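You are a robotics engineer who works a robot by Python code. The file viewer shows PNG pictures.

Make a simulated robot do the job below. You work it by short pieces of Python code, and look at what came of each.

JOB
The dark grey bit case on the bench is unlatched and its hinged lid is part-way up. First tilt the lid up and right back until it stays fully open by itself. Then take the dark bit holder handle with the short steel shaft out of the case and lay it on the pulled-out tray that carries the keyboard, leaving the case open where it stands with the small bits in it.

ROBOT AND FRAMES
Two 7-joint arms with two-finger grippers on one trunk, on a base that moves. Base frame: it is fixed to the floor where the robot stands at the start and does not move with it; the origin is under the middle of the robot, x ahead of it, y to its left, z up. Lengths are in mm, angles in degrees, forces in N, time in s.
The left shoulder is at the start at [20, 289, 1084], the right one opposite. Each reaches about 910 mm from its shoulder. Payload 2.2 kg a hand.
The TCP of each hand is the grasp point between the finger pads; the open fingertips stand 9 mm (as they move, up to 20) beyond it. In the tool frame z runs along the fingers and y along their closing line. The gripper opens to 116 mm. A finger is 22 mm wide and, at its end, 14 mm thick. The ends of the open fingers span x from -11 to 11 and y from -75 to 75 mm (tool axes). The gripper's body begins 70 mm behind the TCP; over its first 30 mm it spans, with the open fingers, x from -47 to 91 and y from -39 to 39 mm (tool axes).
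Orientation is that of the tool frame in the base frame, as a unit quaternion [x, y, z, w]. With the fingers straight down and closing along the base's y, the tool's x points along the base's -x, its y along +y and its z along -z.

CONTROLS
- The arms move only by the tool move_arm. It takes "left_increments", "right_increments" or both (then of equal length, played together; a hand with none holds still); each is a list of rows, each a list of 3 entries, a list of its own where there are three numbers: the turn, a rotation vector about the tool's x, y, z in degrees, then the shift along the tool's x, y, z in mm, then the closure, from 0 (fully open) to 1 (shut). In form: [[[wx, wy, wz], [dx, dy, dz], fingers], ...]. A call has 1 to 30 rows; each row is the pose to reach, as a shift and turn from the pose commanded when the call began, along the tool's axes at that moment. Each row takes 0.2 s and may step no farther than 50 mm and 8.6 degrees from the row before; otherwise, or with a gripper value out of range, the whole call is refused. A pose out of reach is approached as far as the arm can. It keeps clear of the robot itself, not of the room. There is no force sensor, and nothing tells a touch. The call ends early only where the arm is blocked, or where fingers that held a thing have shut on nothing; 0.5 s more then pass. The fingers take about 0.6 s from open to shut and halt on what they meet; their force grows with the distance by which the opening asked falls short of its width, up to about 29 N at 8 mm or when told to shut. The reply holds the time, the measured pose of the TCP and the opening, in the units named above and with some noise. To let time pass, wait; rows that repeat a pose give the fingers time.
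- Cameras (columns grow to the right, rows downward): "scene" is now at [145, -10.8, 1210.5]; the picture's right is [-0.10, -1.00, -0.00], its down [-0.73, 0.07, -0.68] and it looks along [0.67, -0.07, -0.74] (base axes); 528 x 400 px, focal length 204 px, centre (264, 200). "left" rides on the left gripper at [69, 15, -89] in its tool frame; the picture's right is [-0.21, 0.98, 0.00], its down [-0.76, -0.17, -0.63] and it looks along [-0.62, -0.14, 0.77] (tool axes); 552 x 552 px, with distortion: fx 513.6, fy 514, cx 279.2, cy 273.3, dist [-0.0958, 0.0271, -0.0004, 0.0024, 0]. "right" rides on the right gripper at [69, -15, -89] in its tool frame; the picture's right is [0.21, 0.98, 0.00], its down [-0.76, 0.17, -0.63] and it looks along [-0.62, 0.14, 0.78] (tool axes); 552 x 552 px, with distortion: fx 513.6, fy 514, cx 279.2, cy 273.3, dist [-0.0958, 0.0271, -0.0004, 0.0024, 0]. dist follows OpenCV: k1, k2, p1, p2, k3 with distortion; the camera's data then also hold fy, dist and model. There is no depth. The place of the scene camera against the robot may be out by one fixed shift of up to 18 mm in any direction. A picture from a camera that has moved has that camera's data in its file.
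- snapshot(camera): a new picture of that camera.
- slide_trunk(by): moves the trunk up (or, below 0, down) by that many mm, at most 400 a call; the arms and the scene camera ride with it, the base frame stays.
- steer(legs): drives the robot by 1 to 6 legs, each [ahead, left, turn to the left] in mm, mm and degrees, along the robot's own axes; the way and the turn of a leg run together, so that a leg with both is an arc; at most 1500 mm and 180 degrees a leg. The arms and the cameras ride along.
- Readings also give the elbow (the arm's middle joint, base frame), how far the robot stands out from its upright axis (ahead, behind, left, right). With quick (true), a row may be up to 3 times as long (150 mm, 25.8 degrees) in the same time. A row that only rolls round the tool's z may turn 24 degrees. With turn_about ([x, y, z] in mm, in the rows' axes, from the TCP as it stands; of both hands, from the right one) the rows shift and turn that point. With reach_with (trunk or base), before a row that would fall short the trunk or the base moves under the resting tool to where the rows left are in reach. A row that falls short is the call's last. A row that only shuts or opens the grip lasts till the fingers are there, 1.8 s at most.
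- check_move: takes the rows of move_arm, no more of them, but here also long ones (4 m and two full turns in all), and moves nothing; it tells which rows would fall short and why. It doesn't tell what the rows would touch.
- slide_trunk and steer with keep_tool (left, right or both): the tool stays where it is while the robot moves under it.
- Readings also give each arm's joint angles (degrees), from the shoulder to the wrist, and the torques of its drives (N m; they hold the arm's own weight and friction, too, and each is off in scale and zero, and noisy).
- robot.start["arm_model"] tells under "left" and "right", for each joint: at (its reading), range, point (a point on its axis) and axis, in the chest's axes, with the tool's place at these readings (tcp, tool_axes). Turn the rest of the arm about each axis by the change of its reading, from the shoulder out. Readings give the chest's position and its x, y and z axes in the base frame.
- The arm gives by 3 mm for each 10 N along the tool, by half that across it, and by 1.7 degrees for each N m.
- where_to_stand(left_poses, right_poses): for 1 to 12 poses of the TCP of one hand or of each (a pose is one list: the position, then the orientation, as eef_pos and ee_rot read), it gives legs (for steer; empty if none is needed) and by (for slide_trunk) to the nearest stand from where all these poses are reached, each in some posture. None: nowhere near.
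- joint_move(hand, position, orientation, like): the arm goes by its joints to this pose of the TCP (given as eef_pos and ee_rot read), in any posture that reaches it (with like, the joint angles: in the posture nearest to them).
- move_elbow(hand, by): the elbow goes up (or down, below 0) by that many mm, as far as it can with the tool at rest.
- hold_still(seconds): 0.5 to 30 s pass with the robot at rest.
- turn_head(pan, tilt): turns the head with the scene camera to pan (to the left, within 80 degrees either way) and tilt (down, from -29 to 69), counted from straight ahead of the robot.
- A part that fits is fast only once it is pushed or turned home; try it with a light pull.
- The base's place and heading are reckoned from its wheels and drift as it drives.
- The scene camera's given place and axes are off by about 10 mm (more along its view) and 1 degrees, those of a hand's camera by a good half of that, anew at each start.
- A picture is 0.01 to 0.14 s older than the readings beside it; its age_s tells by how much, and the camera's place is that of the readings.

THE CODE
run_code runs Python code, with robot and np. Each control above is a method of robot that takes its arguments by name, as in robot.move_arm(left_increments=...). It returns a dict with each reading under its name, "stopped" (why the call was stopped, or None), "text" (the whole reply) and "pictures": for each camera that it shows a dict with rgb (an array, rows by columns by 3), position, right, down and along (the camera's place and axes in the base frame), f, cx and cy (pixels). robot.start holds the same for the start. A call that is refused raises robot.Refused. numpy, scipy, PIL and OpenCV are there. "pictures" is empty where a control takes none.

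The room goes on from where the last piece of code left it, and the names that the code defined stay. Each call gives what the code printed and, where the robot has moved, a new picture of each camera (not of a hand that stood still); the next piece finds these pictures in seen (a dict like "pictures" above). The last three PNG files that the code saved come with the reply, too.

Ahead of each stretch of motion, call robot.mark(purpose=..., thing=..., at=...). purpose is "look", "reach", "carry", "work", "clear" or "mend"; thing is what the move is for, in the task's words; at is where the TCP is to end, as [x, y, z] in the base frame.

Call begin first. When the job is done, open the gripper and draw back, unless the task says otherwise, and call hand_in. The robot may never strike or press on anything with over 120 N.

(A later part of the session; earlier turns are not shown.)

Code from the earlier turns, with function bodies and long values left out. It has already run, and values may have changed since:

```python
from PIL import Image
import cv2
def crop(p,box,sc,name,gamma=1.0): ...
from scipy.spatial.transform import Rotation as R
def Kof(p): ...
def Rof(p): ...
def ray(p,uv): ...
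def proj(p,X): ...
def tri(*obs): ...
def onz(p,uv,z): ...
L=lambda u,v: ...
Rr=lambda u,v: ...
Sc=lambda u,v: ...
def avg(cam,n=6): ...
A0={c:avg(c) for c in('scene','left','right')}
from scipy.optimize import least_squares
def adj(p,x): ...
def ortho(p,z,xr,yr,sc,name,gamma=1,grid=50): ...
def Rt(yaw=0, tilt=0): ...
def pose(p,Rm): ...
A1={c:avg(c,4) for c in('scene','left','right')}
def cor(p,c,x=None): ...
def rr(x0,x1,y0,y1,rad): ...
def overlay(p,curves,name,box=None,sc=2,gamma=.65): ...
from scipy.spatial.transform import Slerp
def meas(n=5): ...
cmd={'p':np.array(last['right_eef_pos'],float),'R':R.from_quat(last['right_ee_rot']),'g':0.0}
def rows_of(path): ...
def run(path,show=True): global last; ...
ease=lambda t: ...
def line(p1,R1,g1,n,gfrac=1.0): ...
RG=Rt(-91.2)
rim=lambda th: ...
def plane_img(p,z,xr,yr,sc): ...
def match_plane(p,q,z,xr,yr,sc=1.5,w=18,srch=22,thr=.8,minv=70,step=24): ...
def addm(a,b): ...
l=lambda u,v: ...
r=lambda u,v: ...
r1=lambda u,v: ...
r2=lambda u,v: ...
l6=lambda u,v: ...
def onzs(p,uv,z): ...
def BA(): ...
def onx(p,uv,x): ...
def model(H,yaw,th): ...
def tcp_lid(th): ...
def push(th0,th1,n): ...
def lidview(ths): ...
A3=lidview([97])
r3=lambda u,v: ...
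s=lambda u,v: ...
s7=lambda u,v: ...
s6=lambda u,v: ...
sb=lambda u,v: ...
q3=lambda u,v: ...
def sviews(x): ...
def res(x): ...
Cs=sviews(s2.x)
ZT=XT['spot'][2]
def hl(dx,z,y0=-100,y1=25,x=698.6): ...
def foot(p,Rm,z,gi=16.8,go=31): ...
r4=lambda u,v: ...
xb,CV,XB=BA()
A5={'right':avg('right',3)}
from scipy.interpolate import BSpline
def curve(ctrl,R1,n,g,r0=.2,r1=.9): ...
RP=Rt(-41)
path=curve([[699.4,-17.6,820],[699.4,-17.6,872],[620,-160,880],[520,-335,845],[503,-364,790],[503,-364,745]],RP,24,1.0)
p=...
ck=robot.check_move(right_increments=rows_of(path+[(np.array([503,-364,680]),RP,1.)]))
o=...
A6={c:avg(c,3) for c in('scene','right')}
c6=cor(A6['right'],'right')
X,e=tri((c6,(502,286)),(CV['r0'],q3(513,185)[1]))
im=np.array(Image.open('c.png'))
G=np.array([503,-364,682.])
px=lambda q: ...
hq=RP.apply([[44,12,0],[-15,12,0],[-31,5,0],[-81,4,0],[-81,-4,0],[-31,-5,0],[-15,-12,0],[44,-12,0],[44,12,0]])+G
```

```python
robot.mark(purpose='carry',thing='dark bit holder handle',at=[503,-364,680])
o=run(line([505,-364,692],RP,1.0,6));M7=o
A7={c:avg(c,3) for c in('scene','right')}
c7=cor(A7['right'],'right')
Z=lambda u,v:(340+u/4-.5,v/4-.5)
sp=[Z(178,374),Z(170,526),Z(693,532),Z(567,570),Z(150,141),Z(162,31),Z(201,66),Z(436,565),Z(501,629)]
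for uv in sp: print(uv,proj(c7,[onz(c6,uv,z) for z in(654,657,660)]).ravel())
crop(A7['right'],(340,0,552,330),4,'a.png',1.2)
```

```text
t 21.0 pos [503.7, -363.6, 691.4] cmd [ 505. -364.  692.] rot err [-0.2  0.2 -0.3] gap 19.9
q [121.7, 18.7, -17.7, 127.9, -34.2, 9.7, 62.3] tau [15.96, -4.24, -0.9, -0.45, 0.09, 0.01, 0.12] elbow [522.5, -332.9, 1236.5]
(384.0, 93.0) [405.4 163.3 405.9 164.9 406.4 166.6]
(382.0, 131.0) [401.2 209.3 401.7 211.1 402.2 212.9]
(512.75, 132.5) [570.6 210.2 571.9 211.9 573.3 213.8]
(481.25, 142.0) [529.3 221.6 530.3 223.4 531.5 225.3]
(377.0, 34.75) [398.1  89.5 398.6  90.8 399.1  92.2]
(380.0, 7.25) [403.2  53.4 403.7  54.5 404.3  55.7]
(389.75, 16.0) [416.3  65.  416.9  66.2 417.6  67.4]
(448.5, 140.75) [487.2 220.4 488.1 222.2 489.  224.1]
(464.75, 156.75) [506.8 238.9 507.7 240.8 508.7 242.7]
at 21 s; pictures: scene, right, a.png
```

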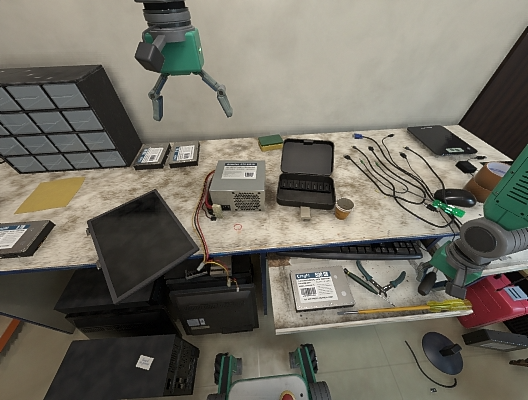

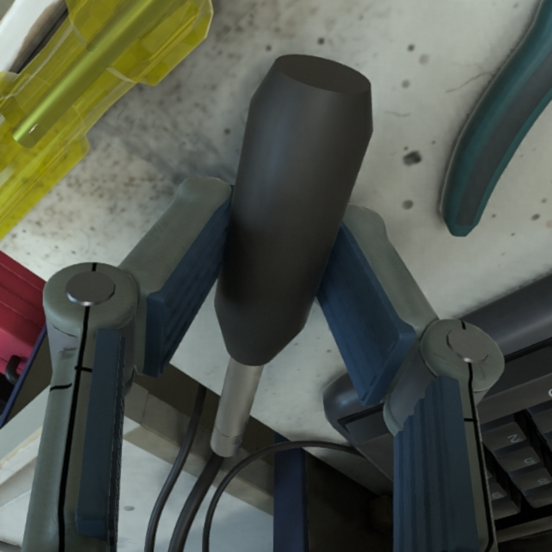

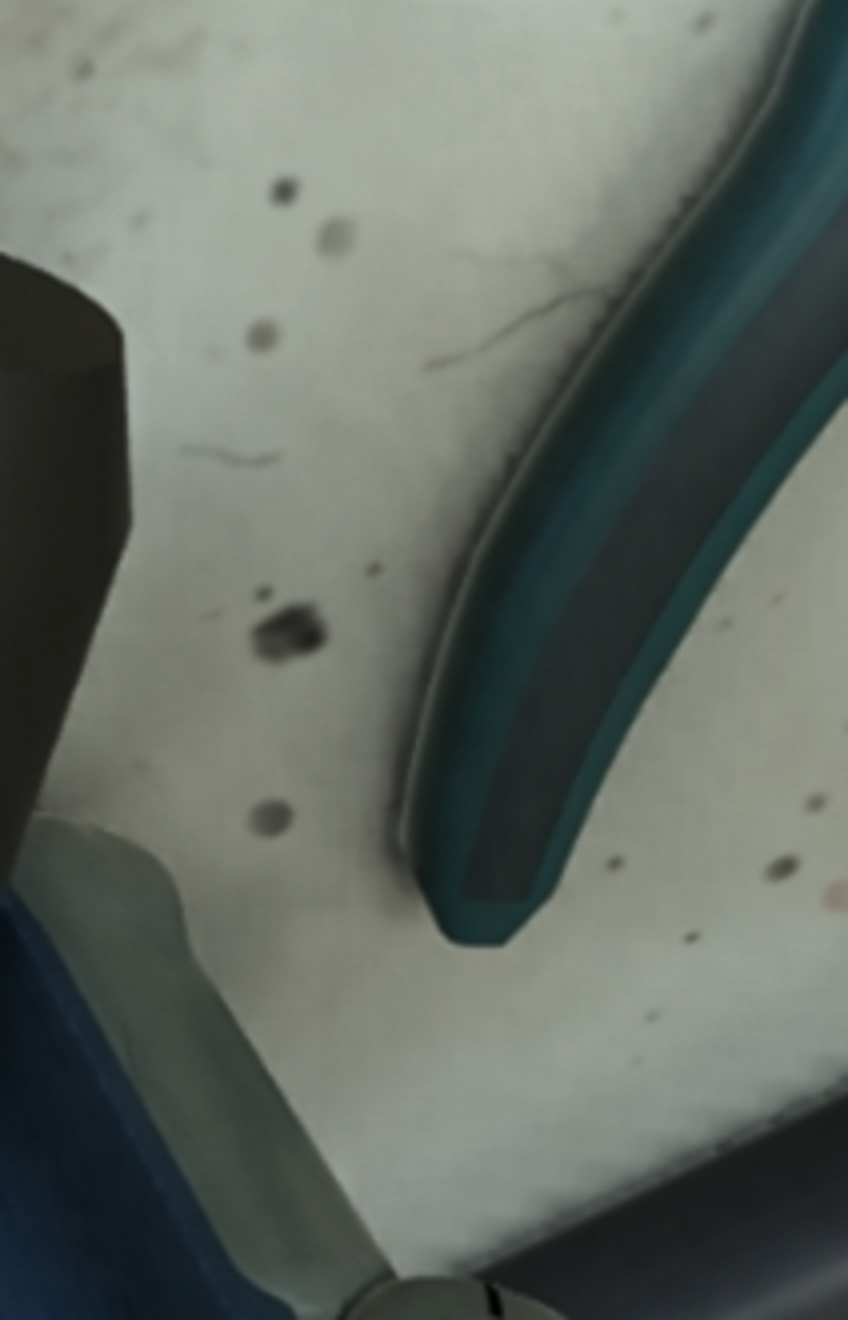

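```python
sp7=[Z(289,634),Z(271,818),None,Z(782,868),Z(263,336),Z(284,190),Z(336,237),Z(615,863),Z(692,937)]
m=[(a,b) for a,b in zip(sp,sp7) if b]+[(Z(589,514),Z(816,802)),(Z(240,323),Z(374,569))]
mm=match_plane(c6,c7,656,(440,560),(-460,-340),sc=4,w=18,srch=16,thr=.85,minv=60,step=16)
mm=[q for q in mm if (lambda X:X[0]>478 and X[0]<500 and -432<X[1]<-375)(onz(c6,q[0],656))];print(len(mm))
m=np.array(m+[tuple(q) for q in mm],float)
q6=lambda u,v:(70+u/6-.5,v/6-.5)
far=[(Z(693,532),CV['r0'],q6(855,7),.7),(Z(615,594),CV['r0'],q6(792,12),.7),(Z(735,527),CV['r0'],q6(882,20),.7),(Z(178,374),Cs['s1'],s6(947,337)[1],1)]
def res(x):
    a=adj(c6,x[1:7]);b=adj(c7,x[7:13]);f=adj(CV['r0'],np.r_[x[13:16],0,0,0])
    o=[((proj(b,onzs(a,m[:,0],x[0]))-m[:,1])/.4).ravel(),x[1:13]/np.tile([1,1,1,.15,.15,.15],2),x[13:16]/1.5]
    for uv,c,w,sd in far: o.append((proj(f if c is CV['r0'] else c,onz(a,uv,x[0]))[0]-w)/sd)
    o.append((proj(a,x[16:19])[0]-Z(646,1139))/.5);o.append((proj(f,x[16:19])[0]-q6(606,371))/.5)
    return np.concatenate(o)
s3=least_squares(res,np.r_[656,np.zeros(15),593,-316,680],loss='soft_l1')
print(s3.cost,s3.x.round(2).tolist(),np.sqrt(np.linalg.inv(s3.jac.T@s3.jac)[0,0]))
print('TCP over tray',M7['right_eef_pos'][2]+s3.x[9]-s3.x[0], 'cam over tray',c7['position'][2]+s3.x[9]-s3.x[0])
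c5=cor(A5['right'],'right')
print('cam over case floor at grasp',c5['position'][2]-751.1)
for uv,k in(((489,306),'bit5'),((525,249),'bit6')): print(onz(c5,uv,757.6),XB[k])
```

```text
39
3.855006085680607 [652.93, -0.11, 0.71, -0.13, 0.08, 0.04, -0.02, -0.0, -0.97, 0.27, -0.07, -0.04, 0.01, 0.41, -0.04, -0.02, 594.35, -316.03, 678.58] 2.0925312067366146
TCP over tray 38.73169396814285 cam over tray 121.57963298953678
cam over case floor at grasp 105.94810876808435
[762.  -29.3 757.6] [760.6 -28.6 757.7]
[762.3  -9.4 757.6] [761.2  -8.7 757.6]
at 21 s; pictures: none, as the robot has not moved
```

```python
robot.mark(purpose='carry',thing='dark bit holder handle',at=[504,-364,675.5])
o=run(line([505,-364,675.5],RP,1.0,4));M8=o
A8={c:avg(c,3) for c in('right',)}
c8=cor(A8['right'],'right')
a=adj(c7,s3.x[7:13])
mm=match_plane(a,c8,s3.x[0],(440,560),(-460,-290),sc=4,w=18,srch=18,thr=.85,minv=35,step=12)
ok=lambda X:(478<X[0]<492 and -432<X[1]<-395) or (465<X[0]<490 and -370<X[1]<-355) or (480<X[0]<515 and -330<X[1]<-315 and X[0]<503-(X[1]+315))
mm=np.array([q for q in mm if ok(onz(a,q[0],s3.x[0]))]);print(len(mm))
X=onzs(a,mm[:,0],s3.x[0])
s4=least_squares(lambda x:np.r_[((proj(adj(c8,x),X)-mm[:,1])/.4).ravel(),(x[3:]-s3.x[10:13])/.1],np.zeros(6),loss='soft_l1')
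print(s4.cost,s4.x,'cam over tray',c8['position'][2]+s4.x[2]-s3.x[0])
g=lambda p,b:cv2.cvtColor(p['rgb'],cv2.COLOR_RGB2GRAY).astype(np.float32)[b[1]:b[3],b[0]:b[2]]
print('butt shift',cv2.findTransformECC(g(A7['right'],(245,45,385,130)),g(A8['right'],(245,45,385,130)),np.eye(2,3,dtype=np.float32),cv2.MOTION_TRANSLATION)[1][:,2].tolist())
```

```text
t 22.2 pos [504.2, -364.5, 677.3] cmd [ 505.  -364.   675.5] rot err [-0.2  0.2 -0.3] gap 19.9
q [118.8, 18.7, -17.0, 126.3, -33.5, 11.0, 62.2] tau [16.0, -3.41, -1.09, -0.43, -0.01, 0.12, 0.12] elbow [527.8, -331.0, 1220.2]
74
113.97039702462862 [ 1.  -0.9 -0.9 -0.1 -0.1 -0.1] cam over tray 106.28386167080168
butt shift [0.3080778419971466, -0.4305638074874878]
at 22 s; pictures: scene, right
```

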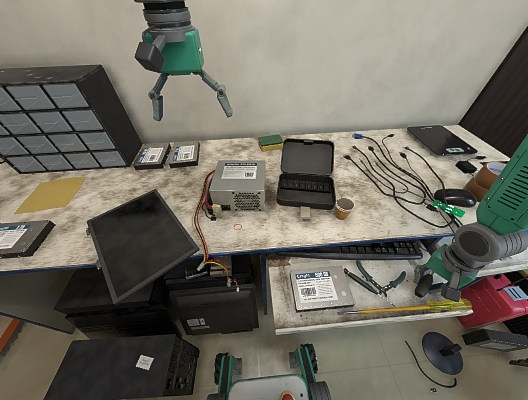

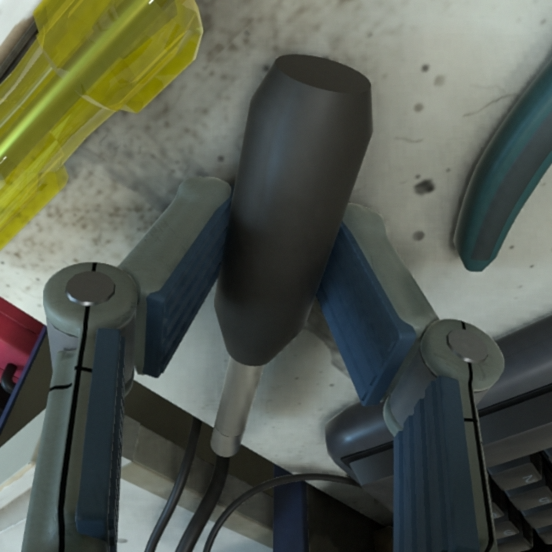

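```python
robot.mark(purpose='clear',thing='dark bit holder handle',at=[505,-364,850])
p=cmd['p']-[0,0,1.0]
o=run([(p,RP,1.0),(p,RP,.82),(p,RP,.76),(p,RP,.70)])
```

```text
t 23.7 pos [503.7, -363.5, 676.3] cmd [ 505.  -364.   674.5] rot err [ 0.  -0.3 -0.2] gap 33.2
q [118.5, 18.8, -17.0, 126.4, -33.5, 11.7, 62.1] tau [15.21, -4.34, -0.87, -0.8, 0.08, 0.13, 0.18] elbow [530.2, -333.6, 1220.6]
at 24 s; pictures: scene, right
```

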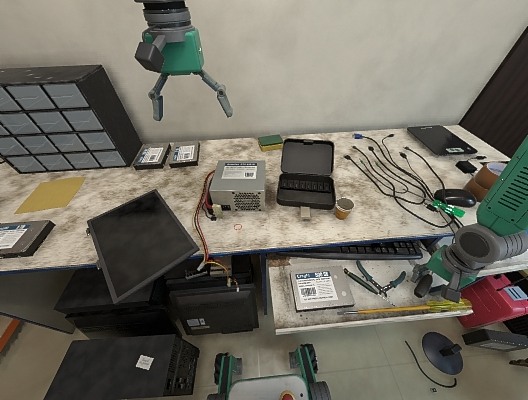

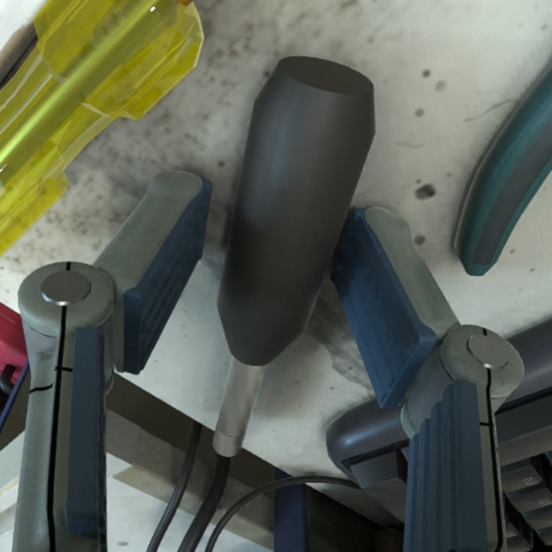

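```python
robot.mark(purpose='clear',thing='dark bit holder handle',at=[505,-364,865])
path=[(p,Rm,float(.7*np.clip(1-(p[2]-725)/100,0,1))) for p,Rm,g in line([505,-364,865],RP,.7,10)]
o=run(path)
A9={c:avg(c,3) for c in('scene','left','right')}
a=np.hstack([A3['left']['rgb'][40:380,:130],A9['left']['rgb'][40:380,:130]]);crop(a,(0,0,260,340),3,'a.png',.6)
a=np.vstack([A1['scene']['rgb'][125:345,250:500],A9['scene']['rgb'][125:345,250:500]]);crop(a,(0,0,250,440),4,'b.png',.7)
```

```text
t 26.2 pos [503.2, -364.7, 866.8] cmd [ 505. -364.  865.] rot err [ 0.2 -0.1 -0.2] gap 114.4
q [160.1, 22.1, -22.1, 137.1, -37.0, -19.0, 60.0] tau [10.55, -7.92, 1.77, -4.17, 0.08, -0.03, 0.15] elbow [366.0, -390.0, 1383.5]
at 26 s; pictures: scene, right, a.png, b.png
```

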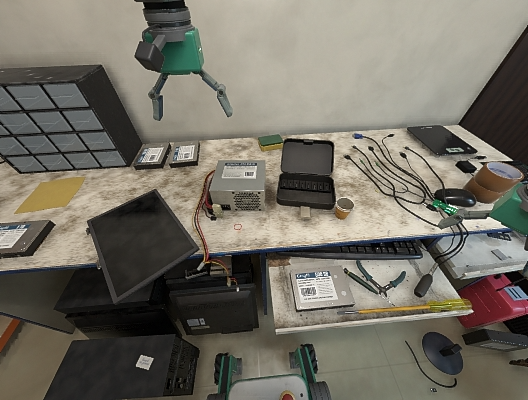

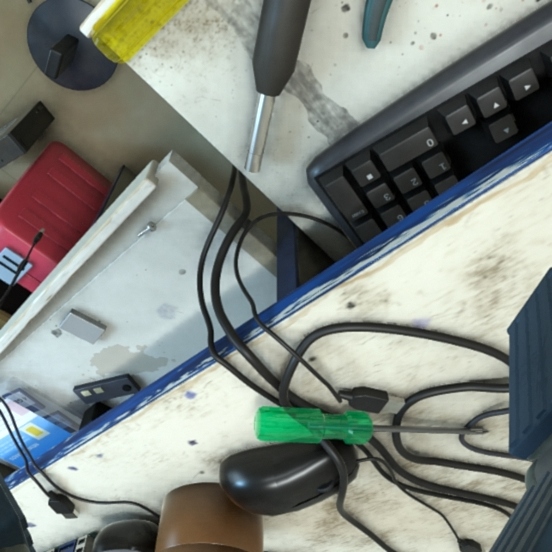

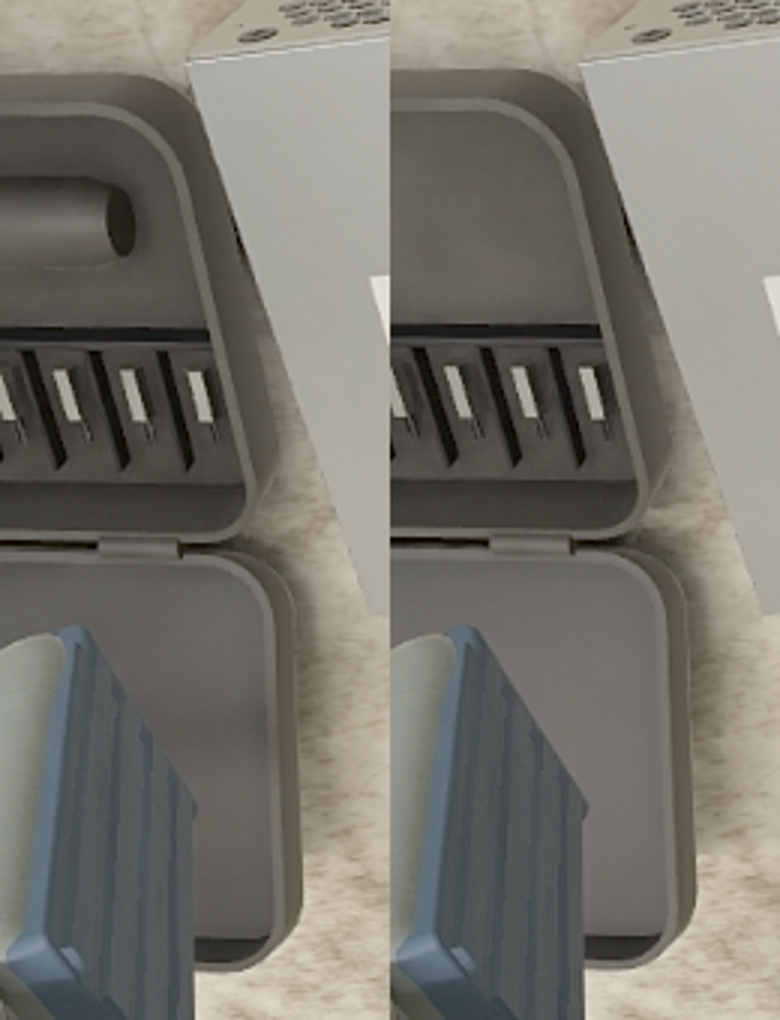

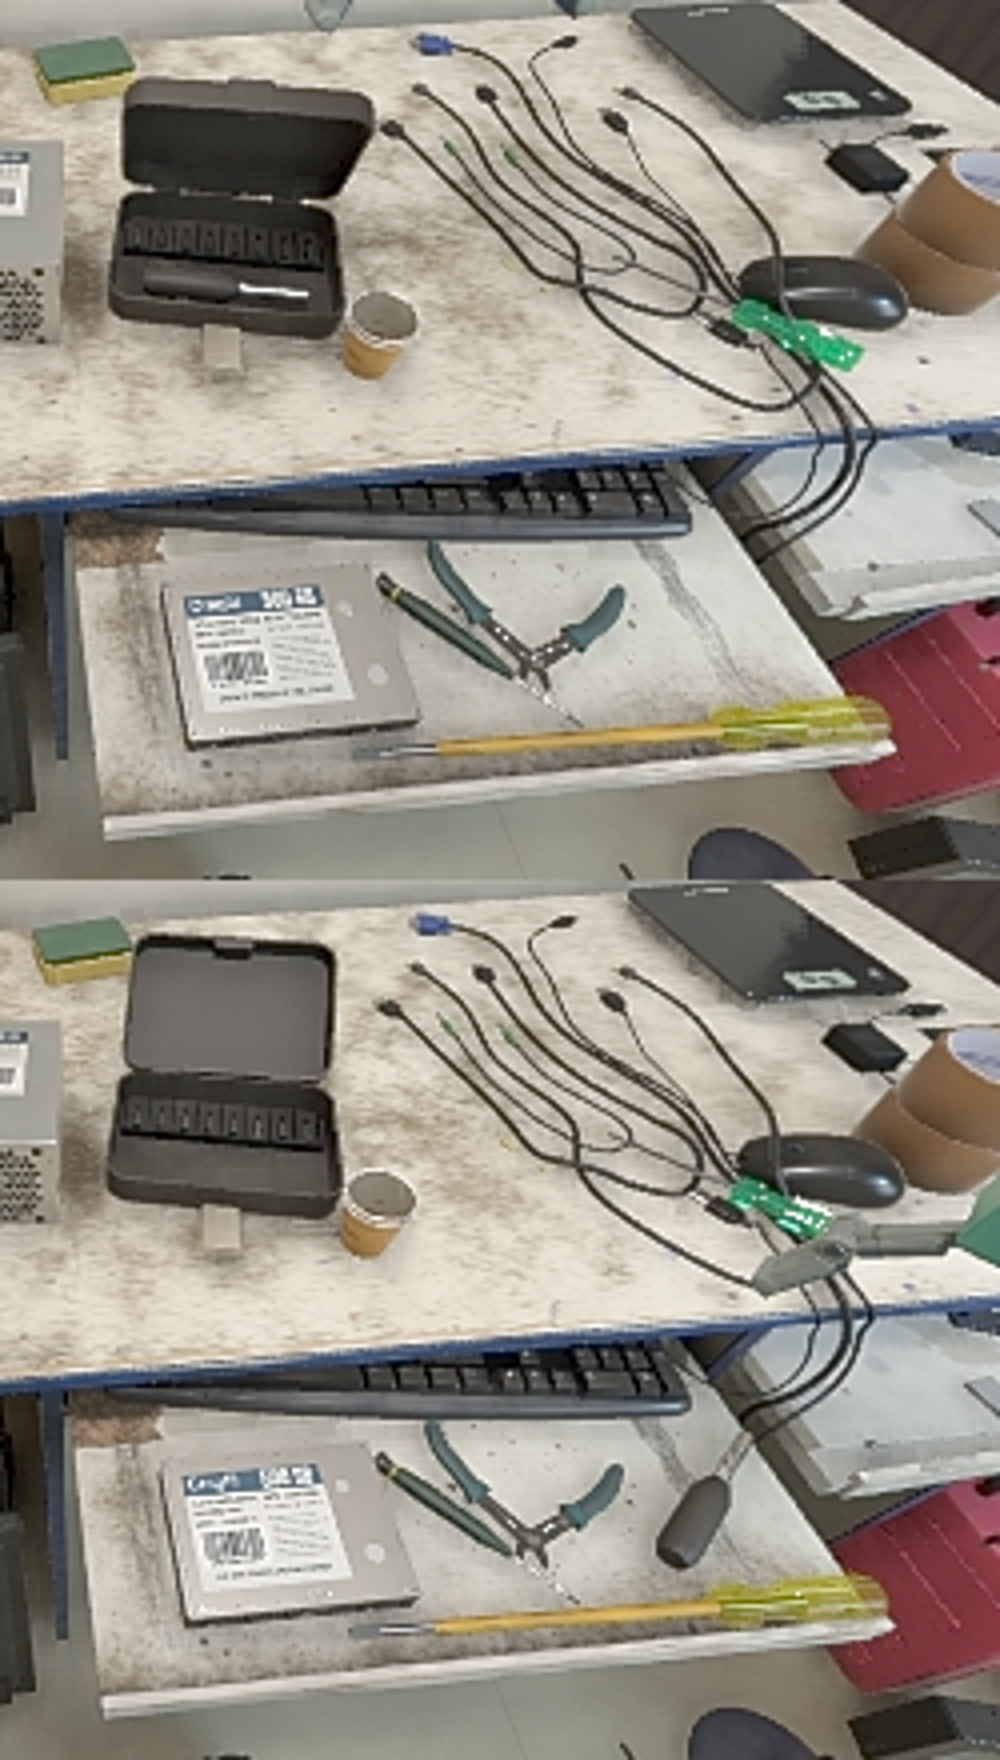

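Request:
hand_in()

```text
Handed in.
```

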